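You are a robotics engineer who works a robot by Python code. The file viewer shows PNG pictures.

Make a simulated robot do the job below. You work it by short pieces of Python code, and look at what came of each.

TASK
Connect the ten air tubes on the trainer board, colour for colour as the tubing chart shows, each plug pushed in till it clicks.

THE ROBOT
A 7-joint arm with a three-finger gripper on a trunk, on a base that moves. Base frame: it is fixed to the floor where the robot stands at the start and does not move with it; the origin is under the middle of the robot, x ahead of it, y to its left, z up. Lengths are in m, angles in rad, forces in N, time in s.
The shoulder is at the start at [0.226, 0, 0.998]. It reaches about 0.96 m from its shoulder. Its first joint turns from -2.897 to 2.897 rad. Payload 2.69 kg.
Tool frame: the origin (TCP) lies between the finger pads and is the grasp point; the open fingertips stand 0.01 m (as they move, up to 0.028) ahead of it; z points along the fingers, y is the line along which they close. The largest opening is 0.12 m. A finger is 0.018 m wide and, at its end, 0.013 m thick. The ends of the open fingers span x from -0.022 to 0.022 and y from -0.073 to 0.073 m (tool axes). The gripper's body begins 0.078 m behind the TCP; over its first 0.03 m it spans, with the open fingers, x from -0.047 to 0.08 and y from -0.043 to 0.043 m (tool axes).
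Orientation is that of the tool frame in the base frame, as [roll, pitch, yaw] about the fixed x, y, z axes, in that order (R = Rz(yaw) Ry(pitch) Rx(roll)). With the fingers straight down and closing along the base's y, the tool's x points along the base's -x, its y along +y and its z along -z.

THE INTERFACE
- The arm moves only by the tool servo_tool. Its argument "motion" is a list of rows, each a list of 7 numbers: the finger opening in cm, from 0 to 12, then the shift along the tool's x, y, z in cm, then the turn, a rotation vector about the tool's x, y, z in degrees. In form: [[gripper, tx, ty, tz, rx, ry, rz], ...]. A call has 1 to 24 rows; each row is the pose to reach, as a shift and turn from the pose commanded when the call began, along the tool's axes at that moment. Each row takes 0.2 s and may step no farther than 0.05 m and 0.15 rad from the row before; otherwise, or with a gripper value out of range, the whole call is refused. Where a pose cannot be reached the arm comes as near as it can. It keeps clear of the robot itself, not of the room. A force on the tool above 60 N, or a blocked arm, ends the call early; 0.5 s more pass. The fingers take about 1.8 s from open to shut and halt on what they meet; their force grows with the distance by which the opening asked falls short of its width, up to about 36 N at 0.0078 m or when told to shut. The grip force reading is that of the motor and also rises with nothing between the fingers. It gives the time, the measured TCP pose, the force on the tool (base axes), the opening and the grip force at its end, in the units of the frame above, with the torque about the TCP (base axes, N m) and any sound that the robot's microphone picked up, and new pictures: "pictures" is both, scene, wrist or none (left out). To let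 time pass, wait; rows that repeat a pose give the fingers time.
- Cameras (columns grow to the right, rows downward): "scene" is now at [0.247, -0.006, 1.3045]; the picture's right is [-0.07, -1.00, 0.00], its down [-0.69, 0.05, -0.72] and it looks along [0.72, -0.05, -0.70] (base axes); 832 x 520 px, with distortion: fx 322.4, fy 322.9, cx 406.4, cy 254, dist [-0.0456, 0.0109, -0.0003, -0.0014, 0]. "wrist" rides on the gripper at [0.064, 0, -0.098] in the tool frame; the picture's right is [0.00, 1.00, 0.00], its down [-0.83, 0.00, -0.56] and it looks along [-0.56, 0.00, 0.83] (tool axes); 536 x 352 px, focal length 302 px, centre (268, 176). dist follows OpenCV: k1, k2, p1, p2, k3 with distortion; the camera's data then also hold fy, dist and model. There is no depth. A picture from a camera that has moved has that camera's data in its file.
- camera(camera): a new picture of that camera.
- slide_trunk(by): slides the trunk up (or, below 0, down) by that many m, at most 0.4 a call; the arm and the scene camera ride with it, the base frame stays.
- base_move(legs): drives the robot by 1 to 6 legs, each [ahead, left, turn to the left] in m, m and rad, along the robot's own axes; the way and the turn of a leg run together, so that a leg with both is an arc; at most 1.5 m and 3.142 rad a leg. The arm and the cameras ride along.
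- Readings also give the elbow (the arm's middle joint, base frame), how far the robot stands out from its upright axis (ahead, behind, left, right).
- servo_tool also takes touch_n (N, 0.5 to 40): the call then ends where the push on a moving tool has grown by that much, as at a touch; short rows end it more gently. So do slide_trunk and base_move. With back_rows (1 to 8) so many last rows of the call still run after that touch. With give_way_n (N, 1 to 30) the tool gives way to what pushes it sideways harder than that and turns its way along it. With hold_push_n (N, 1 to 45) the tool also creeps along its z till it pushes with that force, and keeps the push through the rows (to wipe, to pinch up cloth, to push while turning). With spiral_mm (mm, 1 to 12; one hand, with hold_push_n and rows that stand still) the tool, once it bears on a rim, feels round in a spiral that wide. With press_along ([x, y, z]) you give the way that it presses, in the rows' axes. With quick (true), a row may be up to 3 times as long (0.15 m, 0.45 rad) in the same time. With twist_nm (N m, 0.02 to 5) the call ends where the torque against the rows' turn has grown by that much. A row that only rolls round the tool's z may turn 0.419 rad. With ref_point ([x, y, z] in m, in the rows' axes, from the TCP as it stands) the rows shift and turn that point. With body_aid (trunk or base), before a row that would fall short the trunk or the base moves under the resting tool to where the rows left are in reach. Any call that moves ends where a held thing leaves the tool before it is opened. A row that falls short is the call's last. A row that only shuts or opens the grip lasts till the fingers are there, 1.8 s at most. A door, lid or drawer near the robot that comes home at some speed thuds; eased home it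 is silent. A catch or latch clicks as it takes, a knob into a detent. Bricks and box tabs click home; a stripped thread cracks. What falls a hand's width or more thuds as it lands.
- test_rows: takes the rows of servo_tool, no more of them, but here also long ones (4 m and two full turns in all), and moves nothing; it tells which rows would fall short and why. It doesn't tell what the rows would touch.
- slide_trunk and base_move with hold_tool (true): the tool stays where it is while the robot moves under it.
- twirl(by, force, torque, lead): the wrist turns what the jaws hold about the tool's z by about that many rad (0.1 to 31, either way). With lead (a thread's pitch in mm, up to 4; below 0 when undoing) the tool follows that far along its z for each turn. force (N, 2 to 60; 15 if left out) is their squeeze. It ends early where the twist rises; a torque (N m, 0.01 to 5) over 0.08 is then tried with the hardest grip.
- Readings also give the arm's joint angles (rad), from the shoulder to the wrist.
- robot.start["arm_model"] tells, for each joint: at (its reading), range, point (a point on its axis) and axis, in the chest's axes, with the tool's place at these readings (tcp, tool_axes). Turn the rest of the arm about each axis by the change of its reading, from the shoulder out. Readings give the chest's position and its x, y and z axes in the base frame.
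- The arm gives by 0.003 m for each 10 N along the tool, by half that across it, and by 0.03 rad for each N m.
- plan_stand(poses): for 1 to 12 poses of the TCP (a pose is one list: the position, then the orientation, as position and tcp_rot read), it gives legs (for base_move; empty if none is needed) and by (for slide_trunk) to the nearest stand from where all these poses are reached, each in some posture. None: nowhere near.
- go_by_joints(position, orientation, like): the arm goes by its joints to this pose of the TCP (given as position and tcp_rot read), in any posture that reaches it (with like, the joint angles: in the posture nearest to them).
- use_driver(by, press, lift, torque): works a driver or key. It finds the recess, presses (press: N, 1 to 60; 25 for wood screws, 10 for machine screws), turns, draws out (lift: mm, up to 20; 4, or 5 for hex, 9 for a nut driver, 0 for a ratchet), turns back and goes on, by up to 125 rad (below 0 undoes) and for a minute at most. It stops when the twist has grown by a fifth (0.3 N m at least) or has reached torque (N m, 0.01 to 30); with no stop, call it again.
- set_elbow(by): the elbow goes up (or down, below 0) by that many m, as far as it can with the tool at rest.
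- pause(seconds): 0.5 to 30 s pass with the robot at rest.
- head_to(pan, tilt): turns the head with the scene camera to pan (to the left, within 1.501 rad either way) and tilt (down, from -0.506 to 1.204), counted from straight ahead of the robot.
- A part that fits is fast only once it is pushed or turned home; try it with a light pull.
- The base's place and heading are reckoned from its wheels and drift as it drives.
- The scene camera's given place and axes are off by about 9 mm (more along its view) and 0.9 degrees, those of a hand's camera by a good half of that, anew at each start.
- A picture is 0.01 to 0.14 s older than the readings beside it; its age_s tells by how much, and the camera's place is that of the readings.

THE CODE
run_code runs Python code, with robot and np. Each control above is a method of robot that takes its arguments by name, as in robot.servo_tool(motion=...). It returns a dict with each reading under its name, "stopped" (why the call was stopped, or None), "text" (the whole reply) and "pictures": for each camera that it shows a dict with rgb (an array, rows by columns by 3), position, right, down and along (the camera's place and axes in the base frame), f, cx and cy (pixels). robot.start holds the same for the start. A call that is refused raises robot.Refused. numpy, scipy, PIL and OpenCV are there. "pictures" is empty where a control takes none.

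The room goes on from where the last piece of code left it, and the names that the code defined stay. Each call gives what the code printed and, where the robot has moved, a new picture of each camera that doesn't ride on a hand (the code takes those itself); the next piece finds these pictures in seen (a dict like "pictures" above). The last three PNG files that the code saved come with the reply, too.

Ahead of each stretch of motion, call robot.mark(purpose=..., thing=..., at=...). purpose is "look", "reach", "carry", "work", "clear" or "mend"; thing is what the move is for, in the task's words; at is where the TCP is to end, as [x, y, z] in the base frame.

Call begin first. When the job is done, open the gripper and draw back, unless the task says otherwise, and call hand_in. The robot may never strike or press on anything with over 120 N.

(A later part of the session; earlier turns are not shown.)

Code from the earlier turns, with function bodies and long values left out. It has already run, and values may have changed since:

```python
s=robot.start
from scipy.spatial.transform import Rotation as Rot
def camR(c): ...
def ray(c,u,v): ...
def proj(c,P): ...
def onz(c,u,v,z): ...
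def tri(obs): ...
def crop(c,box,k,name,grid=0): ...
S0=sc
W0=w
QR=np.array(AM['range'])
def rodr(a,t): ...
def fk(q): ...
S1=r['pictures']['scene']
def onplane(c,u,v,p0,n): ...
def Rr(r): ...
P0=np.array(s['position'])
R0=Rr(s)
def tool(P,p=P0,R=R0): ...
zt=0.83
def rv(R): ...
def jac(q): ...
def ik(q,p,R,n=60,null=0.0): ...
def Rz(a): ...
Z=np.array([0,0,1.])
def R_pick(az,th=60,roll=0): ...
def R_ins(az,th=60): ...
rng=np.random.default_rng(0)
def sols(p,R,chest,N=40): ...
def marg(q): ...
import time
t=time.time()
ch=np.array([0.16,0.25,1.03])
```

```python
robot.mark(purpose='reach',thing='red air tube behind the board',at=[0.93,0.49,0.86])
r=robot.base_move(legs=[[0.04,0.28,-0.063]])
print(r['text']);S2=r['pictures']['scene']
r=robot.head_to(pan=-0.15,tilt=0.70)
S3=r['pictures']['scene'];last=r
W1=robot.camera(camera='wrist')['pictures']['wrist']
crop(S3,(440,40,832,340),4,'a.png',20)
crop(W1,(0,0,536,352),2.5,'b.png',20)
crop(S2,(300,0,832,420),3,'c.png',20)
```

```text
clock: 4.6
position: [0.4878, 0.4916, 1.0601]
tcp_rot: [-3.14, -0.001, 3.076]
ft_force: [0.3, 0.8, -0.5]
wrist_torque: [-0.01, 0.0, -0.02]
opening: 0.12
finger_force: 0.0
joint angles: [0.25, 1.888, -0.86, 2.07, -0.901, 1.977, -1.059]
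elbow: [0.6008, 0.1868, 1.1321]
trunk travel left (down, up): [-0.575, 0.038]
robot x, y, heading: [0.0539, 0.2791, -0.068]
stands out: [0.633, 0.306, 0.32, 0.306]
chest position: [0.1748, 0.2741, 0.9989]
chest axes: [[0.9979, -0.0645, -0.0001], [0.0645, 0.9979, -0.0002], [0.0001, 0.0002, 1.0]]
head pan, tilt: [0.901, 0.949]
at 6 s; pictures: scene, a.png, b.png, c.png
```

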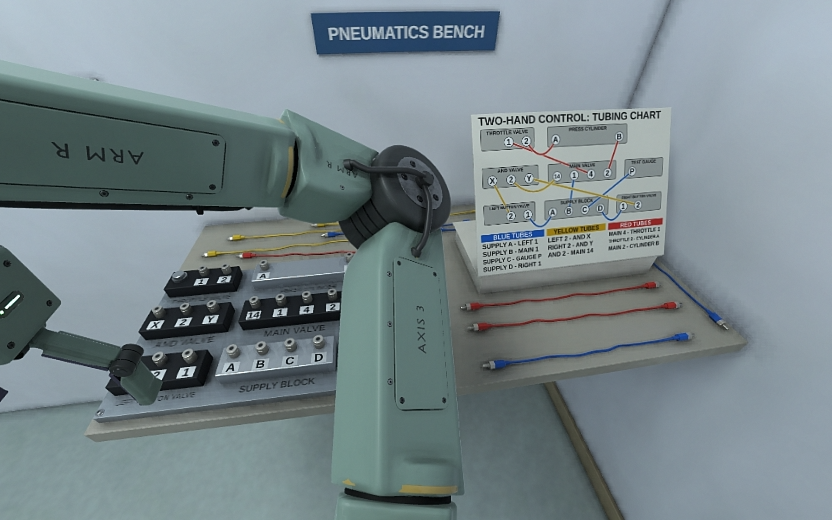

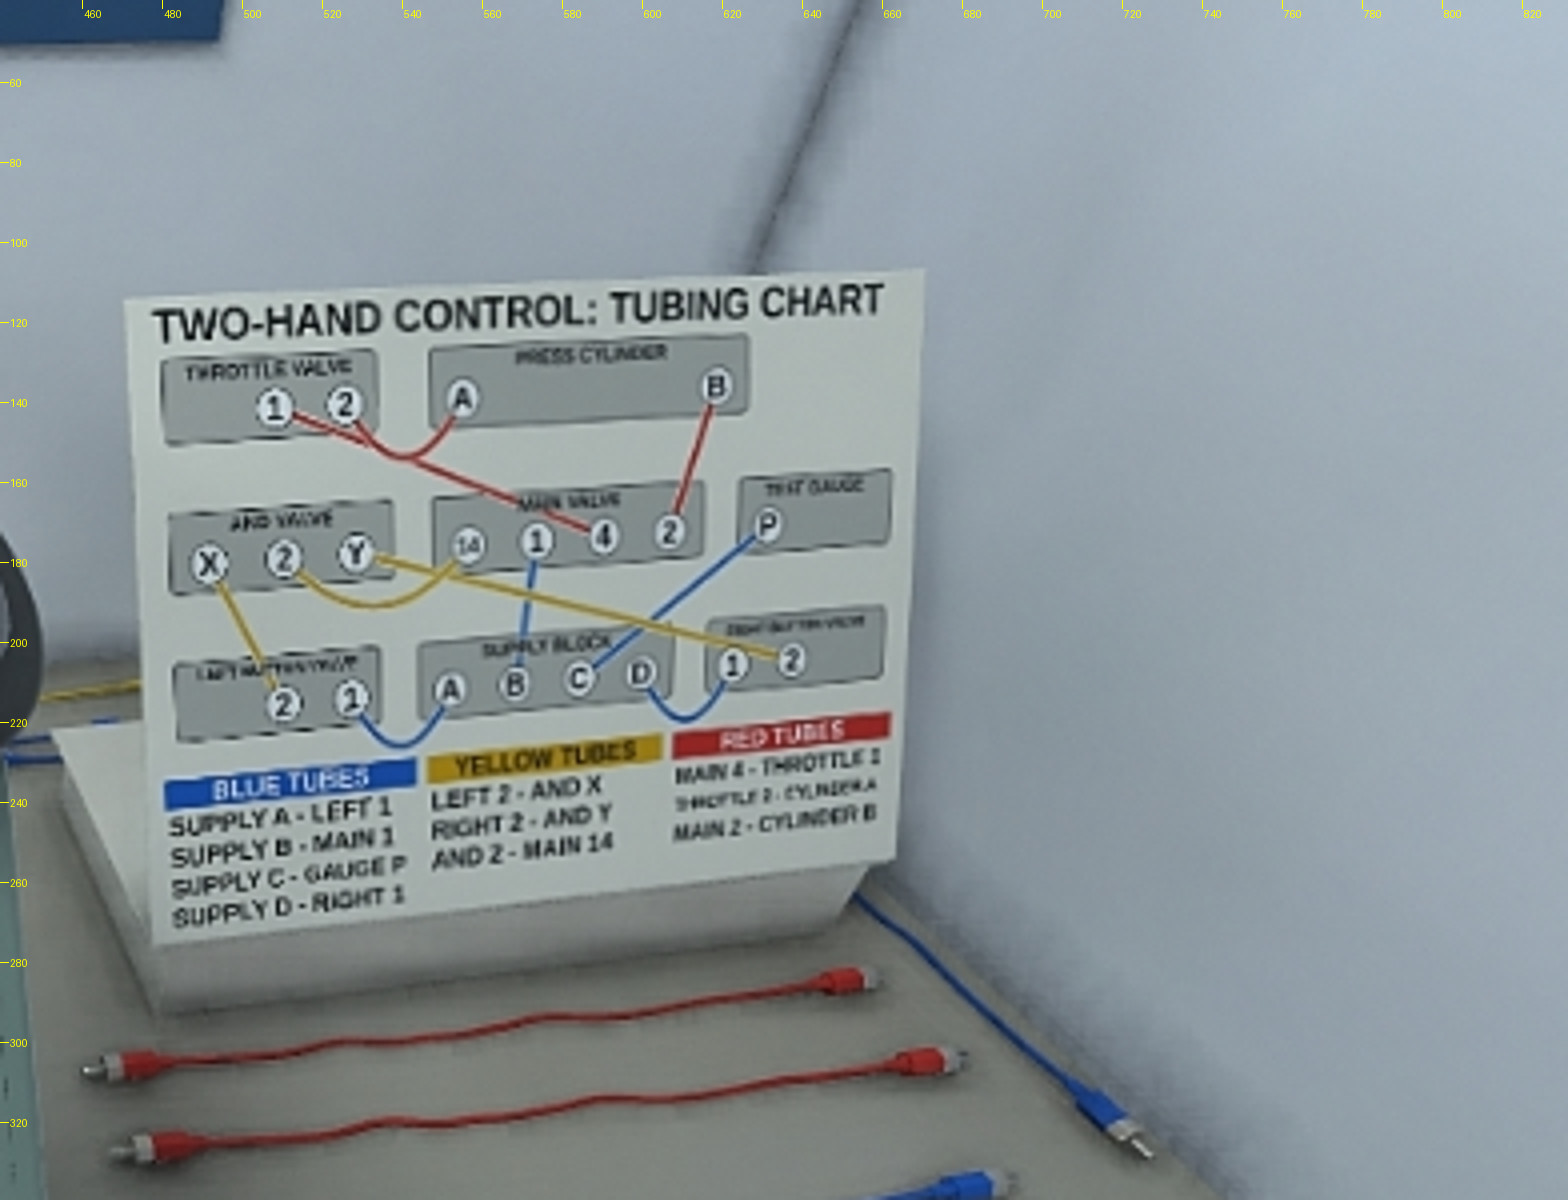

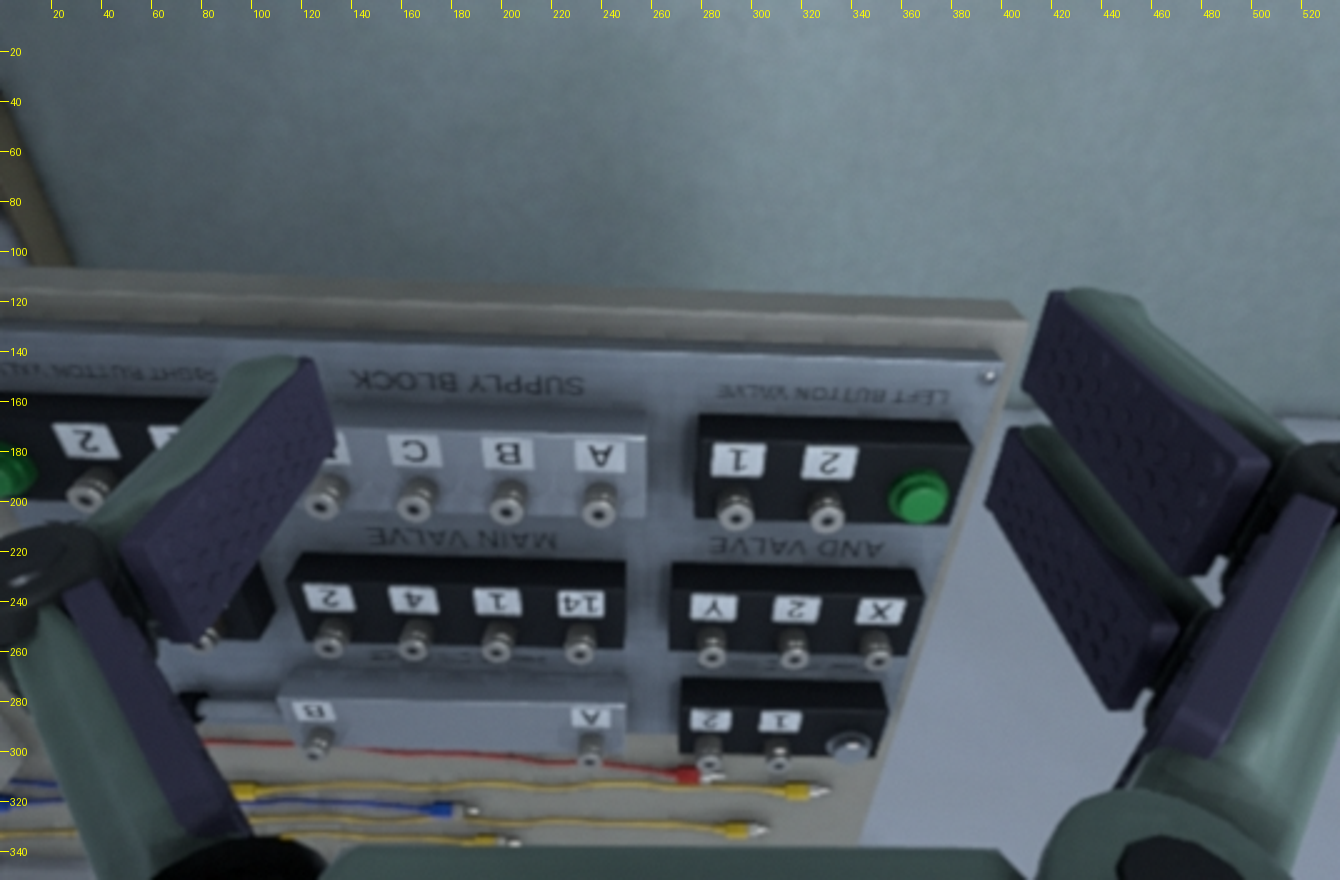

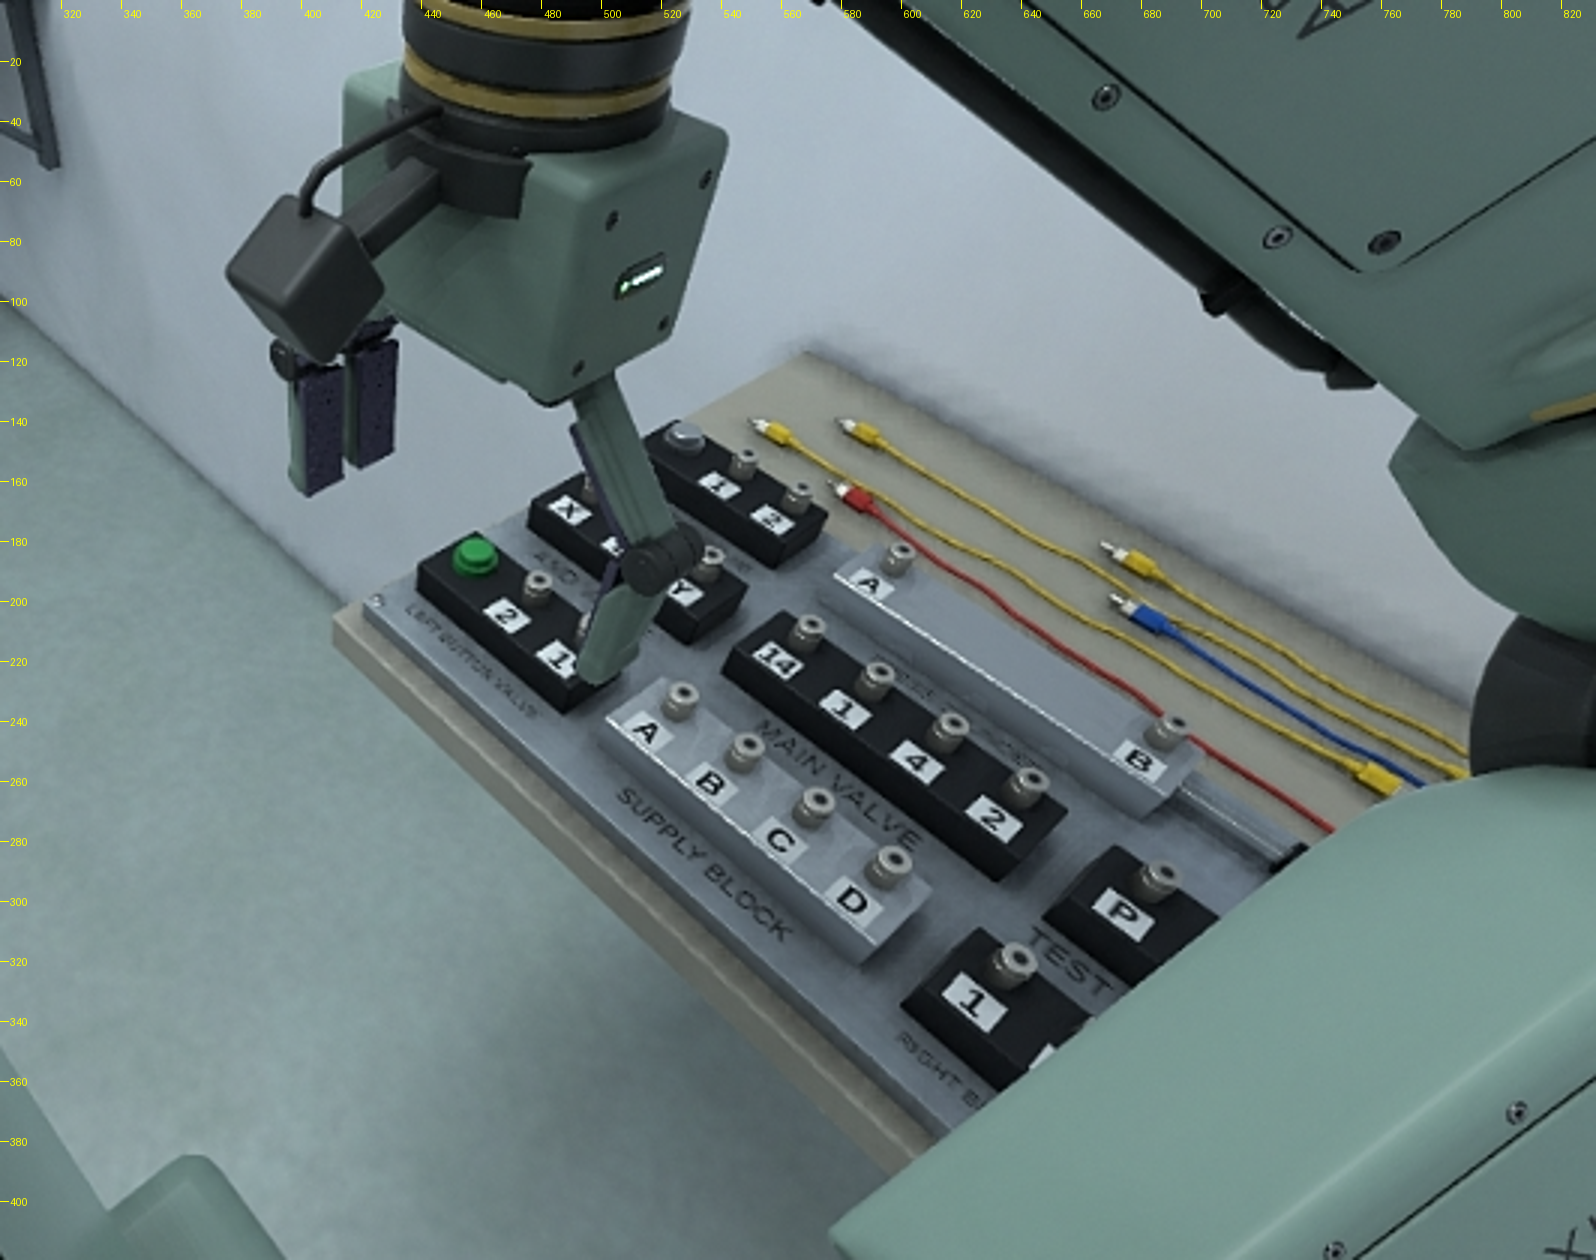

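```python
from scipy.optimize import least_squares
from scipy import ndimage as ndi
from PIL import ImageDraw
def hole(c,u,v,rad=2.0,srch=2):
    g=c['rgb'].astype(float).mean(2)
    d=ndi.gaussian_filter(g,rad*.55)-ndi.gaussian_filter(g,rad*1.1)
    u0,v0=int(round(u)),int(round(v))
    sub=d[v0-srch:v0+srch+1,u0-srch:u0+srch+1];j,i=np.unravel_index(sub.argmin(),sub.shape);i+=u0-srch;j+=v0-srch
    f=lambda a,b,c:(a-c)/(2*(a-2*b+c)) if a-2*b+c>0 else 0
    return i+np.clip(f(d[j,i-1],d[j,i],d[j,i+1]),-1,1),j+np.clip(f(d[j-1,i],d[j,i],d[j+1,i]),-1,1)
def cv(pts,x0,y0,k): return {n:(x0+p[0]/k-.5,y0+p[1]/k-.5) for n,p in pts.items()}
obs={}
obs['W0']=cv(dict(R2=(476,456),R1=(544,460),D=(646,466),C=(712,469),B=(778,473),P=(499,559),M2=(595,565),M4=(656,568),M1=(716,572),M14=(777,575),CB=(540,636),CA=(742,648),T2=(827,651),Y=(871,580)),0,0,2)
obs['W1']=cv(dict(R2=(85,498),D=(322,505),C=(413,508),B=(506,511),A=(598,514),L1=(735,517),L2=(828,520),M2=(328,647),M4=(412,649),M1=(496,651),M14=(580,653),Y=(712,656),A2=(794,658),X=(878,660),CB=(313,752),CA=(590,760),T2=(709,763),T1=(779,765)),0,0,2.5)
obs['S2']=cv(dict(L2=(538,580),A=(682,692),B=(747,744),C=(817,799),D=(893,860),R1=(1018,960),Y=(712,555),M14=(810,625),M1=(880,673),M4=(953,724),M2=(1033,779),P=(1164,874),T1=(747,456),T2=(801,489),CA=(903,551),CB=(1175,724)),300,0,3)
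obs['S1']=cv(dict(A=(408,590),B=(466,634),C=(526,684),D=(591,738),R1=(697,823),R2=(775,885),M4=(698,628),M2=(768,679),P=(887,764),CA=(697,478),CB=(953,641)),350,0,4)
obs['S0']=cv(dict(T1=(551,194),T2=(628,194),CA=(761,193),CB=(1073,192),Y=(521,320),M14=(666,320),M1=(758,320),M4=(851,320),M2=(943,320),P=(1087,320),C=(711,484),D=(813,484),R1=(962,486),R2=(1066,486)),0,170,4)
crop(S3,(130,220,390,400),5,'a.png',20)
cams=dict(W0=W0,W1=W1,S0=S0,S1=S1,S2=S2,S3=S3)
obs['S3']=dict(T1=(204.5,268.5),T2=(224,266.5),CA=(264,262),X=(161,308),A2=(188,305),Y=(216,302),M14=(256,298),M1=(282,295.5),M4=(307,293),M2=(331,290.5),L2=(160,356),L1=(188,353),A=(233,347),B=(262,343.5),C=(291,340),D=(319,337))
def overlay(c,pts,name,k=3,box=None,col=(255,0,0)):
    if box is None: box=(0,0,c['rgb'].shape[1],c['rgb'].shape[0])
    im=crop(c,box,k,name,20);d=ImageDraw.Draw(im)
    for n,(u,v) in pts.items():
        X,Y=(u-box[0]+.5)*k,(v-box[1]+.5)*k;d.ellipse([X-1.5,Y-1.5,X+1.5,Y+1.5],fill=col);d.text((X+8,Y-16),str(n),fill=(0,255,255))
    im.save(name);return im
for k in obs:
    for n,p in obs[k].items():
        h=hole(cams[k],*p,rad=1.8);
        if np.hypot(h[0]-p[0],h[1]-p[1])>1.2: print(k,n,p,h)
        obs[k][n]=h
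overlay(S3,obs['S3'],'a.png',5,(130,220,390,400));overlay(W1,obs['W1'],'b.png',4,(0,170,380,330))
```

```text
W0 D (322.5, 232.5) (np.float64(322.8381166257418), np.float64(234.02528505477045))
W0 C (355.5, 234.0) (np.float64(356.5399936267315), np.float64(236.37763928284977))
W0 B (388.5, 236.0) (np.float64(389.8741051669535), np.float64(238.89352596920259))
W0 M1 (357.5, 285.5) (np.float64(358.534877787668), np.float64(286.14449523300937))
W0 M14 (388.0, 287.0) (np.float64(388.7269564361456), np.float64(288.1183314093863))
W0 CB (269.5, 317.5) (np.float64(269.0552951925346), np.float64(319.85542672884316))
W0 CA (370.5, 323.5) (np.float64(371.0259707249772), np.float64(325.4510999410655))
W0 T2 (413.0, 325.0) (np.float64(410.2384617515574), np.float64(323.9433900008167))
W0 Y (435.0, 289.5) (np.float64(436.2165899237588), np.float64(290.9615660606155))
W1 R2 (33.5, 198.7) (np.float64(33.801382374810856), np.float64(199.93419464747393))
W1 CB (124.7, 300.3) (np.float64(124.55436387336604), np.float64(302.35359421782636))
S2 P (687.5, 290.8333333333333) (np.float64(688.4259571530641), np.float64(290.00013189178566))
S2 CB (691.1666666666667, 240.83333333333334) (np.float64(692.2477524657593), np.float64(240.15374342917005))
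S1 CA (523.75, 119.0) (np.int64(526), np.float64(116.19023564172333))
S3 T1 (204.5, 268.5) (np.float64(201.66682672281297), np.float64(267.03069247486263))
S3 T2 (224, 266.5) (np.float64(224.20650915103298), np.float64(265.0499129121906))
S3 CA (264, 262) (np.float64(262.6234792359033), np.float64(261.7477535335529))
S3 X (161, 308) (np.float64(162.11007549227577), np.float64(309.01426520174545))
S3 A2 (188, 305) (np.float64(190.27066372176387), np.float64(306.3825909165244))
S3 Y (216, 302) (np.float64(219.0), np.float64(303.9397160079793))
S3 M14 (256, 298) (np.float64(253.39192439700153), np.float64(298.49781197199366))
S3 M1 (282, 295.5) (np.float64(279.4779460473326), np.float64(295.9797990298985))
S3 M4 (307, 293) (np.float64(305.76873531406375), np.float64(293.47203948441165))
S3 L2 (160, 356) (np.float64(157.479599056036), np.float64(355.2169816323306))
S3 A (233, 347) (np.float64(230.7967328430503), np.float64(347.89002412800255))
S3 B (262, 343.5) (np.float64(259.88654309179947), np.float64(344.799904791973))
S3 C (291, 340) (np.float64(288.77157639351185), np.float64(341.5843735225081))
S3 D (319, 337) (np.float64(317.2648116424045), np.float64(338.57302571315205))
at 6 s; pictures: a.png, b.png
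```

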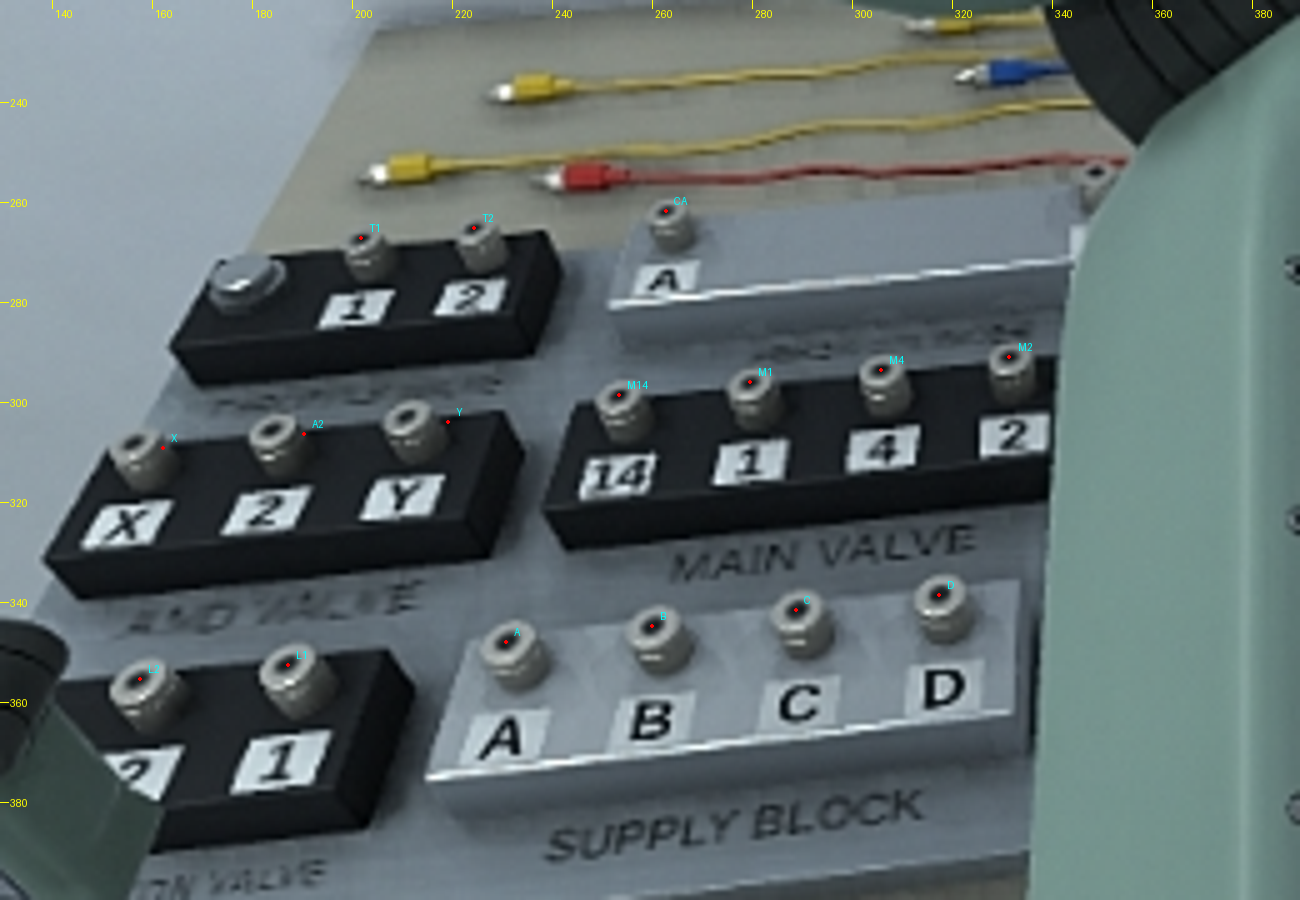

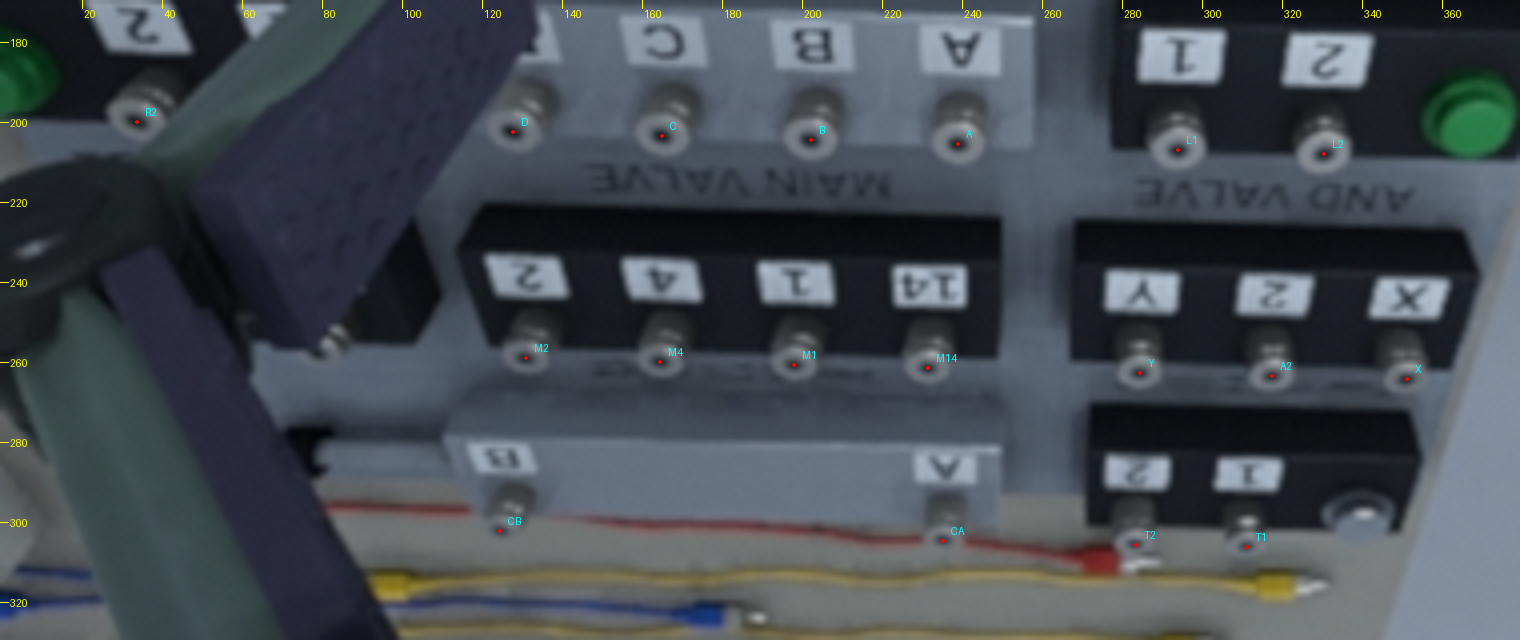

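```python
for n,p in dict(X=(157,308.5),A2=(183.5,306),Y=(210.5,303)).items(): obs['S3'][n]=hole(S3,*p,rad=1.8,srch=1)
obs['S1'].pop('CA');obs['W0'].pop('T2')
NAMES='L2 L1 A B C D R1 R2 X A2 Y M14 M1 M4 M2 P T1 T2 CA CB'.split()
ROW={n:(0 if i<8 else 1 if i<16 else 2) for i,n in enumerate(NAMES)}
def fix(c,off,st=None):
    c=dict(c);R=camR(c);p=np.array(c['position'],float)+R@off[:3];R=R@Rot.from_rotvec(off[3:6]).as_matrix()
    if st is not None:
        Q=Rz(st[2]);c0=np.array([.7,.35,0]);p=Q@(p-c0)+c0+[st[0],st[1],0];R=Q@R
    c['position']=p;c['right'],c['down'],c['along']=R.T;return c
stand=dict(W0=0,S0=0,S1=0,S2=1,S3=1,W1=1)
def unpack(x):
    yaw=x[15];zs=x[16];ru=x[17:20];vs=x[20:40]
    P={n:Rz(yaw)@[ru[ROW[n]],vs[i],zs] for i,n in enumerate(NAMES)}
    return P
def res(x):
    P=unpack(x);out=[]
    for k in obs:
        c=fix(cams[k],x[:6] if k[0]=='S' else x[6:12],x[12:15] if stand[k]==0 else None)
        ns=list(obs[k]);out.append(((proj(c,[P[n] for n in ns])-np.array([obs[k][n] for n in ns]))/.35).ravel())
    out+= [x[:3]/.006,x[3:6]/.01,x[6:9]/.003,x[9:12]/.006,x[12:15]/np.array([.008,.008,.01])]
    return np.concatenate(out)
x0=np.zeros(40);x0[15]=-.065;x0[16]=.89;x0[17:20]=[.59,.69,.78]
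x0[20:]=[(Rz(.065)@onz(cams[[k for k in ['W1','W0'] if n in obs[k]][0]],*obs[[k for k in ['W1','W0'] if n in obs[k]][0]][n],.89))[1] for n in NAMES]
f=least_squares(res,x0,loss='soft_l1');x=f.x
print(x[:6],x[6:12],x[12:15],x[15:20],sep='\n');print(dict(zip(NAMES,x[20:].round(4))))
print('rms',np.sqrt((res(x)[:-15]**2).mean())*.35, 'sd',np.sqrt(np.diag(np.linalg.inv(f.jac.T@f.jac)))[:20])
SOCK=unpack(x)
for k in obs:
    c=fix(cams[k],x[:6] if k[0]=='S' else x[6:12],x[12:15] if stand[k]==0 else None)
    print(k,{n:(proj(c,SOCK[n])[0]-obs[k][n]).round(1).tolist() for n in obs[k]})
XB=x.copy()
```

```text
[ 0.0054 -0.0071  0.0097  0.0027  0.0059  0.009 ]
[ 0.0043 -0.0022 -0.0046 -0.0061  0.0033 -0.0095]
[ 0.0031 -0.002  -0.0031]
[-0.084   0.8722  0.6151  0.7188  0.8229]
{'L2': np.float64(0.6188), 'L1': np.float64(0.5735), 'A': np.float64(0.5059), 'B': np.float64(0.4607), 'C': np.float64(0.4152), 'D': np.float64(0.3698), 'R1': np.float64(0.3015), 'R2': np.float64(0.2562), 'X': np.float64(0.6641), 'A2': np.float64(0.6156), 'Y': np.float64(0.5685), 'M14': np.float64(0.493), 'M1': np.float64(0.4457), 'M4': np.float64(0.3982), 'M2': np.float64(0.3509), 'P': np.float64(0.2783), 'T1': np.float64(0.6187), 'T2': np.float64(0.5735), 'CA': np.float64(0.4958), 'CB': np.float64(0.3185)}
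rms 0.14293892742616865 sd [0.0014 0.0031 0.0036 0.0017 0.0036 0.004  0.0044 0.0026 0.0056 0.0023 0.0033 0.0045 0.0016 0.0044 0.0015 0.0056 0.0085 0.0071 0.0088 0.0105]
W0 {'R2': [-0.0, -0.3], 'R1': [-0.2, -0.2], 'D': [0.0, -0.1], 'C': [-0.0, -0.0], 'B': [-0.1, -0.1], 'P': [-0.0, -0.4], 'M2': [-0.0, -0.1], 'M4': [-0.1, -0.1], 'M1': [-0.0, -0.0], 'M14': [-0.1, -0.1], 'CB': [-0.1, -0.4], 'CA': [0.0, -0.2], 'Y': [-0.0, 0.1]}
W1 {'R2': [-0.1, -0.2], 'D': [-0.1, -0.2], 'C': [0.0, -0.1], 'B': [0.2, -0.0], 'A': [0.1, 0.0], 'L1': [-0.1, -0.0], 'L2': [-0.0, 0.1], 'M2': [-0.0, 0.1], 'M4': [-0.1, 0.1], 'M1': [0.1, 0.2], 'M14': [0.0, 0.2], 'Y': [0.1, 0.3], 'A2': [0.0, 0.3], 'X': [0.1, 0.3], 'CB': [0.2, 0.1], 'CA': [0.1, 0.2], 'T2': [0.1, 0.1], 'T1': [0.2, 0.5]}
S2 {'L2': [0.1, 0.3], 'A': [0.1, 0.1], 'B': [0.1, 0.1], 'C': [-0.2, -0.0], 'D': [-0.2, -0.0], 'R1': [0.0, -0.3], 'Y': [-0.1, 0.2], 'M14': [0.1, 0.3], 'M1': [0.0, 0.1], 'M4': [-0.2, -0.0], 'M2': [-0.0, 0.0], 'P': [-0.0, 0.2], 'T1': [0.1, 0.3], 'T2': [-0.0, 0.2], 'CA': [0.0, -0.1], 'CB': [0.2, 0.1]}
S1 {'A': [-0.1, -0.1], 'B': [0.0, -0.1], 'C': [-0.1, -0.2], 'D': [-0.0, -0.2], 'R1': [0.0, -0.1], 'R2': [0.1, -0.2], 'M4': [0.1, 0.0], 'M2': [0.0, -0.1], 'P': [-0.0, -0.1], 'CB': [0.0, -0.0]}
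S0 {'T1': [0.1, 0.3], 'T2': [-0.0, 0.2], 'CA': [0.1, -0.0], 'CB': [-0.0, -0.1], 'Y': [-0.0, -0.1], 'M14': [-0.1, -0.0], 'M1': [-0.0, -0.0], 'M4': [-0.0, -0.1], 'M2': [-0.1, -0.1], 'P': [-0.1, -0.1], 'C': [0.1, -0.3], 'D': [-0.0, -0.3], 'R1': [0.0, -0.2], 'R2': [-0.2, -0.1]}
S3 {'T1': [-0.0, 0.3], 'T2': [0.1, 0.2], 'CA': [0.1, -0.0], 'X': [0.2, 0.2], 'A2': [0.1, 0.1], 'Y': [0.1, 0.1], 'M14': [-0.2, 0.2], 'M1': [-0.0, 0.2], 'M4': [-0.1, 0.1], 'M2': [0.0, -0.0], 'L2': [-0.2, 0.4], 'L1': [-0.1, 0.1], 'A': [0.1, -0.1], 'B': [0.0, -0.1], 'C': [0.1, -0.1], 'D': [0.2, -0.2]}
at 6 s; pictures: none, as the robot has not moved
```

```python
OFF={'S':XB[:6].copy(),'W':XB[6:12].copy()}
def cal(c,st=None): return fix(c,OFF['S'] if 'dist' in c else OFF['W'],st)
C={k:cal(cams[k],XB[12:15] if stand[k]==0 else None) for k in cams}
print('chart TL',tri([(C['S0'],374.5,82.5),(C['S3'],470.5,114)]))
print('chart TR',tri([(C['S0'],610,84),(C['S3'],670.5,106.5)]))
print('chart BL',tri([(C['S1'],676.5,269),(C['S3'],477.5,275)]))
print('chart BR',tri([(C['S0'],591,248.5),(C['S3'],662.5,253.5)]))
print('foot FL',tri([(C['S1'],662.5,289),(C['S3'],479,292.5),(C['W0'],114,244)]))
print('table FR',tri([(C['S0'],651.5,352),(C['S3'],746,342)]))
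print('table FL',tri([(C['W1'],409,128),(C['S2'],411,204)]))
print('table BL',tri([(C['S0'],167,183),(C['S2'],568.5,116.5),(C['S3'],205,225.5)]))
print('red tips',tri([(C['S1'],627,277),(C['W0'],142,232),(C['S0'],359,279),(C['S3'],459.5,306.5)]))
print('backred L',tri([(C['S2'],584.5,165),(C['S0'],189.5,211),(C['S3'],246.5,254.5),(C['W1'],274.5,310)]))
print('backred R',tri([(C['S1'],656,207.5),(C['S0'],343.5,217.5),(C['W0'],189,308.5)]))
print('foot BL',onz(C['S3'],455,237,.81),onz(C['W0'],133,312,.81))
print('board BR',tri([(C['S1'],643.5,210.5),(C['S0'],335,226),(C['W0'],191.5,300.5)]),'FR',tri([(C['S1'],545.5,283),(C['S0'],307,335.5),(C['W0'],181,166)]))
for n in NAMES: print(n,SOCK[n])
print(last['text'])
```

```text
chart TL (array([ 0.8773, -0.0049,  1.1312]), [0.0001, 0.0001])
chart TR (array([ 0.8457, -0.4255,  1.1324]), [0.0005, 0.0005])
chart BL (array([0.7281, 0.0054, 0.8662]), [0.0016, 0.0016])
chart BR (array([ 0.6978, -0.4192,  0.8677]), [0.0005, 0.0005])
foot FL (array([ 0.7249, -0.0041,  0.818 ]), [0.0011, 0.0008, 0.0003])
table FR (array([ 0.4959, -0.4506,  0.8109]), [0.0, 0.0])
table FL (array([0.5803, 0.6582, 0.8321]), [0.0001, 0.0001])
table BL (array([1.1228, 0.6217, 0.8156]), [0.0018, 0.0007, 0.0019])
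red tips (array([0.6963, 0.0488, 0.8201]), [0.0007, 0.0007, 0.0003, 0.001])
backred L (array([0.9579, 0.4867, 0.8238]), [0.0027, 0.0007, 0.0009, 0.0018])
backred R (array([0.9032, 0.0938, 0.8185]), [0.0016, 0.0012, 0.0007])
foot BL [ 0.9292 -0.0243  0.81  ] [ 0.9298 -0.0251  0.81  ]
board BR (array([0.8549, 0.1072, 0.8323]), [0.0004, 0.0003, 0.0002]) FR (array([0.5656, 0.1313, 0.832 ]), [0.0001, 0.0001, 0.0])
L2 [0.6649 0.565  0.8722]
L1 [0.6611 0.5198 0.8722]
A [0.6554 0.4525 0.8722]
B [0.6516 0.4074 0.8722]
C [0.6478 0.3621 0.8722]
D [0.644  0.3169 0.8722]
R1 [0.6383 0.2488 0.8722]
R2 [0.6345 0.2037 0.8722]
X [0.772  0.6015 0.8722]
A2 [0.7679 0.5531 0.8722]
Y [0.764  0.5062 0.8722]
M14 [0.7577 0.4309 0.8722]
M1 [0.7537 0.3838 0.8722]
M4 [0.7497 0.3365 0.8722]
M2 [0.7457 0.2893 0.8722]
P [0.7396 0.217  0.8722]
T1 [0.8719 0.5474 0.8722]
T2 [0.8681 0.5024 0.8722]
CA [0.8616 0.425  0.8722]
CB [0.8467 0.2483 0.8722]
clock: 6.3
position: [0.4878, 0.4917, 1.0601]
tcp_rot: [-3.14, -0.001, 3.076]
ft_force: [-0.6, -0.1, 0.6]
wrist_torque: [0.01, -0.01, 0.0]
opening: 0.12
finger_force: 0.1
joint angles: [0.25, 1.888, -0.86, 2.07, -0.901, 1.977, -1.059]
elbow: [0.6043, 0.189, 1.1317]
trunk travel left (down, up): [-0.575, 0.038]
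robot x, y, heading: [0.054, 0.2794, -0.068]
stands out: [0.633, 0.306, 0.32, 0.306]
chest position: [0.1747, 0.2743, 0.9989]
chest axes: [[0.9979, -0.0645, 0.0], [0.0645, 0.9979, 0.0], [0.0, 0.0, 1.0]]
head pan, tilt: [-0.148, 0.7]
at 6 s; pictures: none, as the robot has not moved
```

```python
from scipy.interpolate import CubicSpline, PchipInterpolator
from scipy.spatial.transform import Slerp, RotationSpline
ST=dict(r=last,g=12.0)
def pose(): r=ST['r'];return np.array(r['position']),Rr(r)
def chest(): r=ST['r'];return np.array(r['chest position']),np.array(r['chest axes']).T
def path(wps,p0=None,R0=None,g0=None,ds=.035,da=.12,ease=True):
    """wps: (p,R,g) each; smooth rows in the base frame"""
    if p0 is None: p0,R0=pose()
    if g0 is None: g0=ST['g']
    ps=[np.array(p0)];Rs=[R0];gs=[g0]
    for w in wps:
        ps.append(np.array(w[0],float));Rs.append(Rs[-1] if w[1] is None else w[1]);gs.append(gs[-1] if len(w)<3 or w[2] is None else w[2])
    L=[0]
    for i in range(1,len(ps)): L.append(L[-1]+max(np.linalg.norm(ps[i]-ps[i-1])/ds,np.linalg.norm(rv(Rs[i]@Rs[i-1].T))/da,.3))
    L=np.array(L);fp=PchipInterpolator(L,np.array(ps)) ;fr=Slerp(L,Rot.from_matrix(np.array(Rs)))
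    n=int(np.ceil(L[-1]))+(2 if ease else 0)
    while True:
        w=np.ones(n)
        if ease and n>=4: w[0]=.5;w[-1]=.35;w[-2]=.75
        t=np.minimum(np.cumsum(w)/w.sum()*L[-1],L[-1]);P=fp(t);Q=fr(t).as_matrix();G=np.interp(t,L,gs)
        PP=np.vstack([ps[0],P]);QQ=np.concatenate([[Rs[0]],Q])
        if np.linalg.norm(np.diff(PP,axis=0),axis=1).max()<min(.048,ds*1.35) and max(np.linalg.norm(rv(QQ[i+1]@QQ[i].T)) for i in range(n))<.146: break
        n+=1
    return list(zip(P,Q,G))
def rows(pl,p0,R0): return [[float(g),*((p-p0)@R0*100).tolist(),*np.degrees(rv(R0.T@R)).tolist()] for p,R,g in pl]
def brief(r):
    print('t',r['clock'],'p',r['position'],'F',r['ft_force'],'M',r['wrist_torque'],'open',r['opening'],r['finger_force'],'q',np.round(r['joint angles'],2).tolist(),'elbow',r['elbow'],'stop',r['stopped'])
    known=('clock','position','tcp_rot','ft_force','wrist_torque','opening','finger_force','joint angles','elbow','trunk travel','robot x','stands out','chest','head pan')
    for l in r['text'].split('\n'):
        if not l.startswith(known): print('   >>',l)
def servo(m,**kw):
    r=robot.servo_tool(motion=m,**kw);ST['r']=r;ST['g']=m[-1][0];brief(r);return r
def run(pl,**kw):
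    p0,R0=pose();k=int(np.ceil(len(pl)/24));m=int(np.ceil(len(pl)/k))
    for i in range(0,len(pl),m):
        part=pl[i:i+m];r=servo(rows(part,p0,R0),**kw)
        if r['stopped']: break
        p0,R0=part[-1][:2]
    return r
def go(wps,ds=.035,da=.12,**kw): return run(path(wps,ds=ds,da=da),**kw)
def test(pl):
    p0,R0=pose();idx=np.unique(np.linspace(0,len(pl)-1,min(24,len(pl))).round().astype(int))
    r=robot.test_rows(motion=rows([pl[i] for i in idx],p0,R0));print(r['text']);return r
def simq(pl,q=None,show=4,null=.05):
    c,A=chest();q=np.array(ST['r']['joint angles']) if q is None else q
    for i,(p,R,g) in enumerate(pl):
        q,e=ik(q,(p-c)@A,A.T@R,4,null);q,e=ik(q,(p-c)@A,A.T@R,30)
        if i%show==show-1 or i==len(pl)-1 or e>1e-3: print(i,p.round(3),q.round(2),'m',round(marg(q),2),'e',round(e,4),'elb',(A@fk(q)[2][3]+c).round(2))
    return q
WV=[]
def wpic():
    c=robot.camera(camera='wrist')['pictures']['wrist'];c['r']=ST['r'];c['stand']=ST.get('stand',1);WV.append(c);return c
def spic():
    c=robot.camera(camera='scene')['pictures']['scene'];c['r']=ST['r'];c['stand']=ST.get('stand',1);return c
YAW=XB[15];ZT=0.812
Rp=R_pick(-np.pi/2+YAW-.05,60)
pl=path([([.70,.36,1.02],R_pick(-.9,75),4),([.895,.135,.93],Rp,2.6),([.903,.105,.845],Rp,2.6),([.88,.16,.95],Rp),([.84,.42,.95],R_ins(YAW)),([.845,.425,.90],R_ins(YAW))])
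print(len(pl));test(pl);simq(pl)
```

```text
44
would fall short: row 23, 24 (row 23: joint 7 at its end (1 is at the shoulder); short by 0.005 m and 1.955 rad; another posture of the arm reaches the last pose; with body_aid the robot looks for a place from which the rows are in reach)
3 [0.592 0.436 1.045] [ 0.52  1.97 -1.01  2.   -1.04  1.94 -1.09] m 0.07 e 0.0 elb [0.56 0.11 1.16]
7 [0.698 0.362 1.021] [ 0.67  2.03 -1.21  1.88 -1.24  1.88 -1.02] m 0.12 e 0.0 elb [0.53 0.08 1.17]
11 [0.802 0.261 0.992] [ 0.67  2.03 -1.45  1.59 -1.42  1.88 -1.06] m 0.12 e 0.0 elb [0.54 0.08 1.16]
15 [0.883 0.159 0.95 ] [ 0.55  1.96 -1.69  1.2  -1.58  1.87 -1.06] m 0.14 e 0.0 elb [0.57 0.1  1.13]
19 [0.903 0.105 0.845] [ 0.55  1.82 -1.83  1.12 -1.67  1.75 -1.  ] m 0.26 e 0.0 elb [0.58 0.09 1.08]
23 [0.879 0.165 0.95 ] [ 0.53  1.97 -1.72  1.18 -1.55  1.9  -0.91] m 0.11 e 0.0 elb [0.57 0.11 1.13]
27 [0.865 0.232 0.95 ] [ 0.65  1.96 -1.55  1.43 -1.47  1.73 -0.38] m 0.2 e 0.0 elb [0.55 0.08 1.14]
31 [0.853 0.303 0.95 ] [ 0.73  1.91 -1.42  1.71 -1.57  1.53  0.18] m 0.26 e 0.0 elb [0.54 0.05 1.12]
35 [0.845 0.366 0.95 ] [ 0.72  1.85 -1.39  1.95 -1.86  1.42  0.79] m 0.32 e 0.0 elb [0.54 0.05 1.1 ]
39 [0.84 0.41 0.95] [ 0.64  1.8  -1.44  2.11 -2.25  1.48  1.39] m 0.37 e 0.0 elb [0.56 0.07 1.08]
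43 [0.845 0.425 0.9  ] [ 0.56  1.74 -1.61  2.14 -2.5   1.52  1.68] m 0.36 e 0.0 elb [0.58 0.09 1.06]
at 6 s; pictures: scene
```

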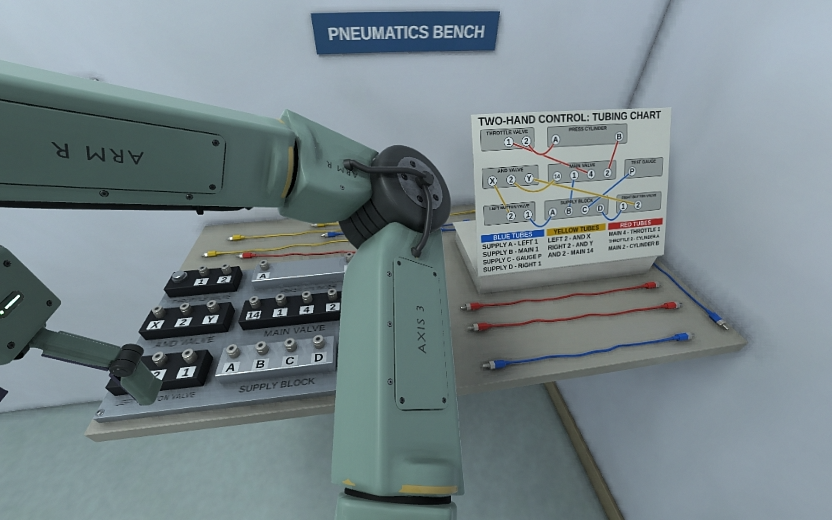

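```python
def rows(pl,p0,R0):
    out=[];prev=np.zeros(3)
    for p,R,g in pl:
        v=rv(R0.T@R);a=np.linalg.norm(v)
        if a>1e-6:
            v2=v/a*(a-2*np.pi)
            if np.linalg.norm(v2-prev)<np.linalg.norm(v-prev): v=v2
        prev=v;out.append([float(g),*((p-p0)@R0*100).tolist(),*np.degrees(v).tolist()])
    return out
test(pl)
robot.mark(purpose='reach',thing='red air tube, right plug',at=[.903,.105,.845])
go([([.70,.36,1.02],R_pick(-.9,75),2.6)])
c=wpic();crop(c,(0,0,536,352),2.5,'a.png',20)
```

```text
every row is in reach
t 8.7 p [0.7012, 0.3592, 1.0192] F [0.2, 0.0, -0.7] M [-0.04, 0.01, -0.01] open 0.0264 0.0 q [0.66, 2.01, -1.2, 1.88, -1.26, 1.9, -1.01] elbow [0.5348, 0.0761, 1.1606] stop None
   >> joints allow a turn about the tool's z of: [4.014, -1.92]
at 9 s; pictures: scene, a.png
```

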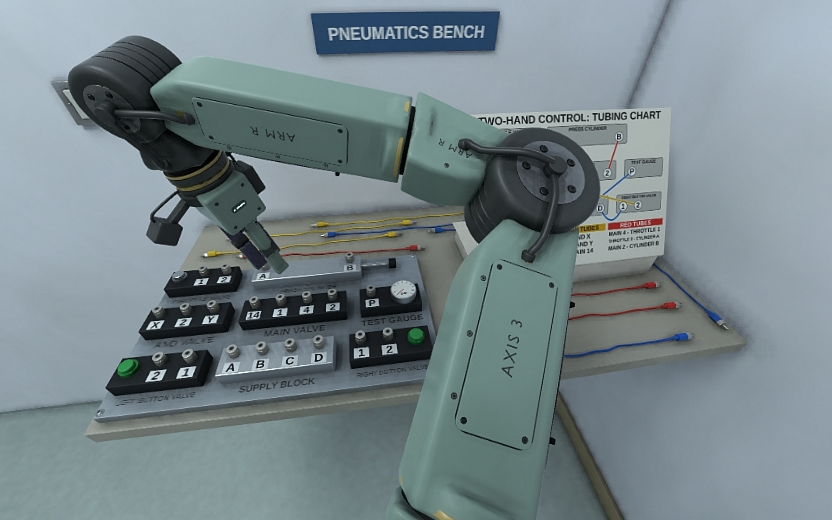

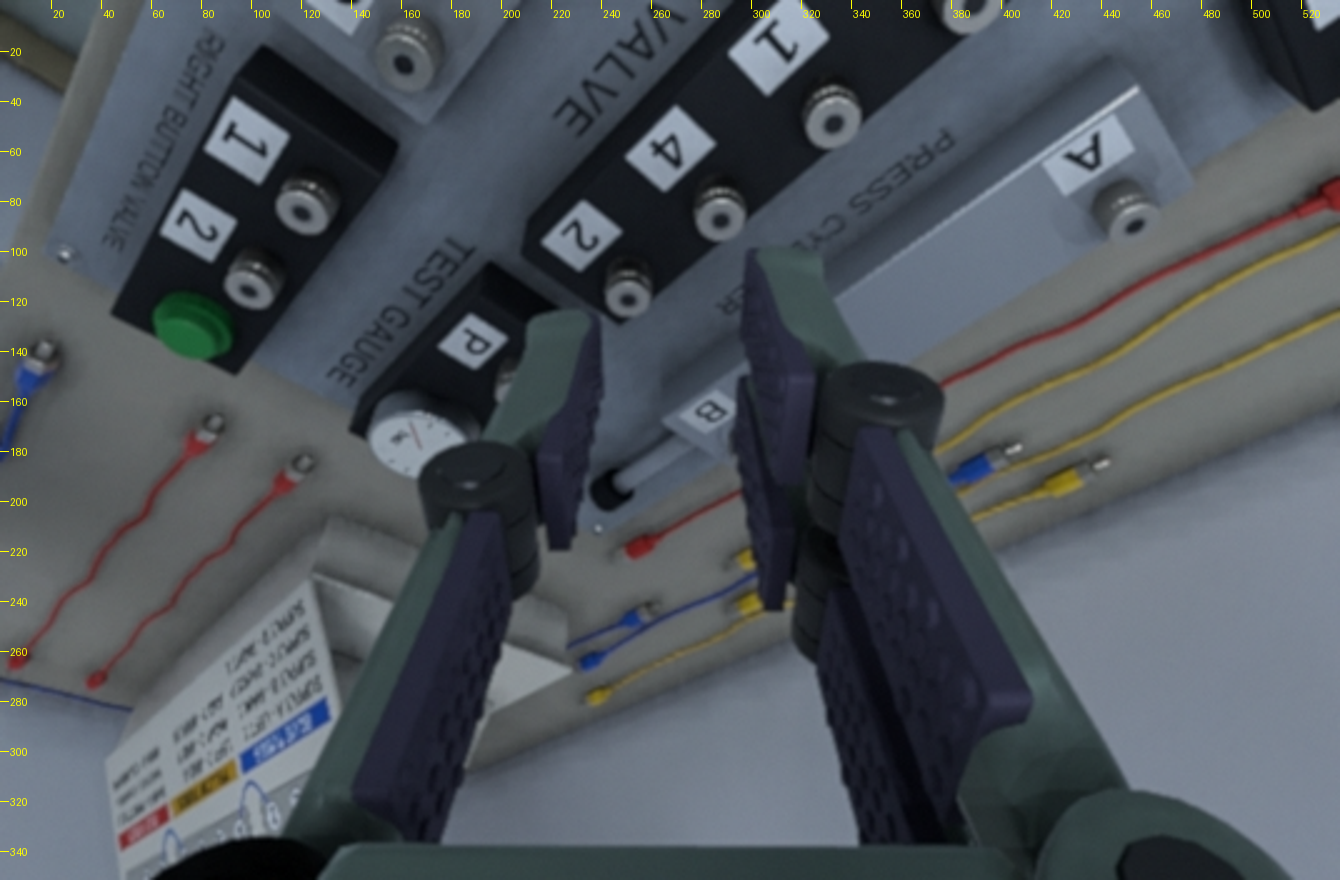

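```python
def findholes(c,P,st=None,srch=5,names=None):
    cc=cal(c,st);g=c['rgb'].astype(float).mean(2);H,W=g.shape;out={}
    for n in (names or NAMES):
        dep=(P[n]-cc['position'])@cc['along']
        if dep<.05: continue
        u,v=proj(cc,P[n])[0];rad=max(1.8,.0036*c['f']/dep)
        m=srch+2.4*rad+2
        if not(m<u<W-m and m<v<H-m): continue
        u1,v1=hole(c,u,v,rad,srch)
        if max(abs(u1-u),abs(v1-v))>srch+.2: continue
        a=np.linspace(0,2*np.pi,16,endpoint=False);ring=P[n]+.0062*np.stack([np.cos(a),np.sin(a),0*a],1)
        q=proj(cc,ring)+[u1-u,v1-v];val=ndi.map_coordinates(g,[q[:,1],q[:,0]],order=1);c0=ndi.map_coordinates(g,[[v1],[u1]],order=1)[0]
        if val.min()>c0+14 and val.min()>.62*np.median(val): out[n]=(float(u1),float(v1))
    return out
VIEWS=[dict(c=cams[k],obs=obs[k],stand=stand[k]) for k in obs]
STO={0:XB[12:15].copy(),1:np.zeros(3)}
LAY=XB[15:40].copy();EXTRA=[]
def sockets(L): return {n:Rz(L[0])@[L[2+ROW[n]],L[5+i],L[1]] for i,n in enumerate(NAMES)}
def bundle(verbose=True):
    global LAY,SOCK,YAW
    ks=[k for k in STO if k!=1];nv=len(VIEWS);b=37+3*len(ks)
    def res(x):
        P=sockets(x[12:37]);out=[]
        for i,V in enumerate(VIEWS):
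            c=V['c'];st=x[37+3*ks.index(V['stand']):][:3] if V['stand']!=1 else None
            off=(x[:6] if 'dist' in c else x[6:12])+x[b+6*i:b+6*i+6]
            ns=list(V['obs']);out.append(((proj(fix(c,off,st),[P[n] for n in ns])-np.array([V['obs'][n] for n in ns]))/.25).ravel())
        out+=[x[:3]/.006,x[3:6]/.01,x[6:9]/.003,x[9:12]/.006,(x[37:b].reshape(-1,3)/np.array([.015,.015,.02])).ravel(),(x[b:].reshape(-1,6)/np.array([.0004]*3+[.0012]*3)).ravel()]
        out+=[np.atleast_1d(f(x)) for f in EXTRA]
        return np.concatenate(out)
    x0=np.r_[OFF['S'],OFF['W'],LAY,np.concatenate([STO[k] for k in ks]),np.concatenate([V.get('d',np.zeros(6)) for V in VIEWS])]
    f=least_squares(res,x0,loss='soft_l1',x_scale=.005,max_nfev=15);x=f.x
    OFF['S'],OFF['W'],LAY=x[:6],x[6:12],x[12:37];SOCK=sockets(LAY);YAW=LAY[0]
    for j,k in enumerate(ks): STO[k]=x[37+3*j:40+3*j]
    for i,V in enumerate(VIEWS): V['d']=x[b+6*i:b+6*i+6]
    if verbose:
        sd=np.sqrt(np.diag(np.linalg.inv(f.jac.T@f.jac)))
        print('S',OFF['S'],'\nW',OFF['W'],'sd',sd[6:12],'\nlay',LAY[:5],'sd',sd[12:17],'\n',LAY[5:],STO)
        for V in VIEWS[-3:]:
            c=V['c'];cc=fix(c,(OFF['S'] if 'dist' in c else OFF['W'])+V['d'],STO[V['stand']])
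            print(V['d'].round(4),{n:(proj(cc,SOCK[n])[0]-V['obs'][n]).round(1).tolist() for n in V['obs']})
o=findholes(c,SOCK,srch=8);print(o);overlay(c,o,'a.png',2.5)
VIEWS.append(dict(c=c,obs=o,stand=1))
S4=seen['scene'];o=findholes(S4,SOCK,srch=2);VIEWS.append(dict(c=S4,obs=o,stand=1))
t=time.time();bundle();print(time.time()-t)
```

```text
{'R1': (120.35928366942282, 84.61309393744581), 'R2': (99.05978035774872, 115.78027120927635), 'M1': (333.25732671761693, 49.166613388167086), 'M4': (288.0428831132253, 87.78234730663767), 'M2': (251.00708690145308, 119.64955426226567), 'CA': (453.7471416197234, 90.02248998731547)}
S [ 0.0054 -0.0075  0.0092  0.0018  0.0062  0.0087] 
W [ 0.0033 -0.0032 -0.0059 -0.0058  0.0047 -0.0078] sd [0.0031 0.003  0.0045 0.0019 0.0027 0.0036] 
lay [-0.0851  0.8734  0.6135  0.7171  0.8209] sd [0.0045 0.0048 0.0028 0.0034 0.004 ] 
 [0.6186 0.5732 0.5057 0.4606 0.4152 0.3699 0.3018 0.2565 0.6639 0.6155 0.5683 0.4929 0.4456 0.3983 0.351  0.2786 0.6184 0.5733 0.4958 0.3188] {0: array([ 0.0037, -0.0017, -0.0035]), 1: array([0., 0., 0.])}
[ 0.0002 -0.0001 -0.0001  0.0001  0.0003 -0.0004] {'T1': [-0.0, 0.1], 'T2': [0.1, 0.0], 'CA': [0.1, -0.1], 'X': [0.1, 0.0], 'A2': [-0.1, -0.0], 'Y': [0.1, -0.1], 'M14': [-0.2, 0.2], 'M1': [0.1, 0.1], 'M4': [-0.1, 0.0], 'M2': [0.1, -0.0], 'L2': [-0.4, 0.3], 'L1': [-0.1, -0.0], 'A': [0.1, -0.1], 'B': [0.0, -0.1], 'C': [0.1, -0.0], 'D': [0.2, -0.1]}
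[ 0.0003 -0.0014 -0.0001  0.0012  0.0013  0.0003] {'R1': [0.0, 0.1], 'R2': [0.1, -0.0], 'M1': [-0.0, -0.3], 'M4': [-0.0, -0.0], 'M2': [0.0, -0.1], 'CA': [0.0, 0.2]}
[ 0.0001 -0.      0.      0.0001  0.0004 -0.0004] {'L2': [0.1, -0.0], 'L1': [-0.1, 0.0], 'A': [0.0, -0.0], 'B': [-0.0, -0.1], 'C': [0.0, 0.0], 'D': [0.0, -0.1], 'R1': [0.1, 0.0], 'R2': [0.0, -0.1], 'X': [-0.1, 0.1], 'A2': [0.1, -0.0], 'Y': [-0.1, -0.1], 'M14': [0.0, -0.0], 'M1': [0.0, 0.0], 'M4': [0.0, 0.0], 'M2': [0.0, -0.0], 'P': [-0.0, 0.1], 'T1': [-0.1, 0.1], 'T2': [-0.0, 0.0], 'CB': [0.0, 0.0]}
1.4289429187774658
at 9 s; pictures: a.png
```

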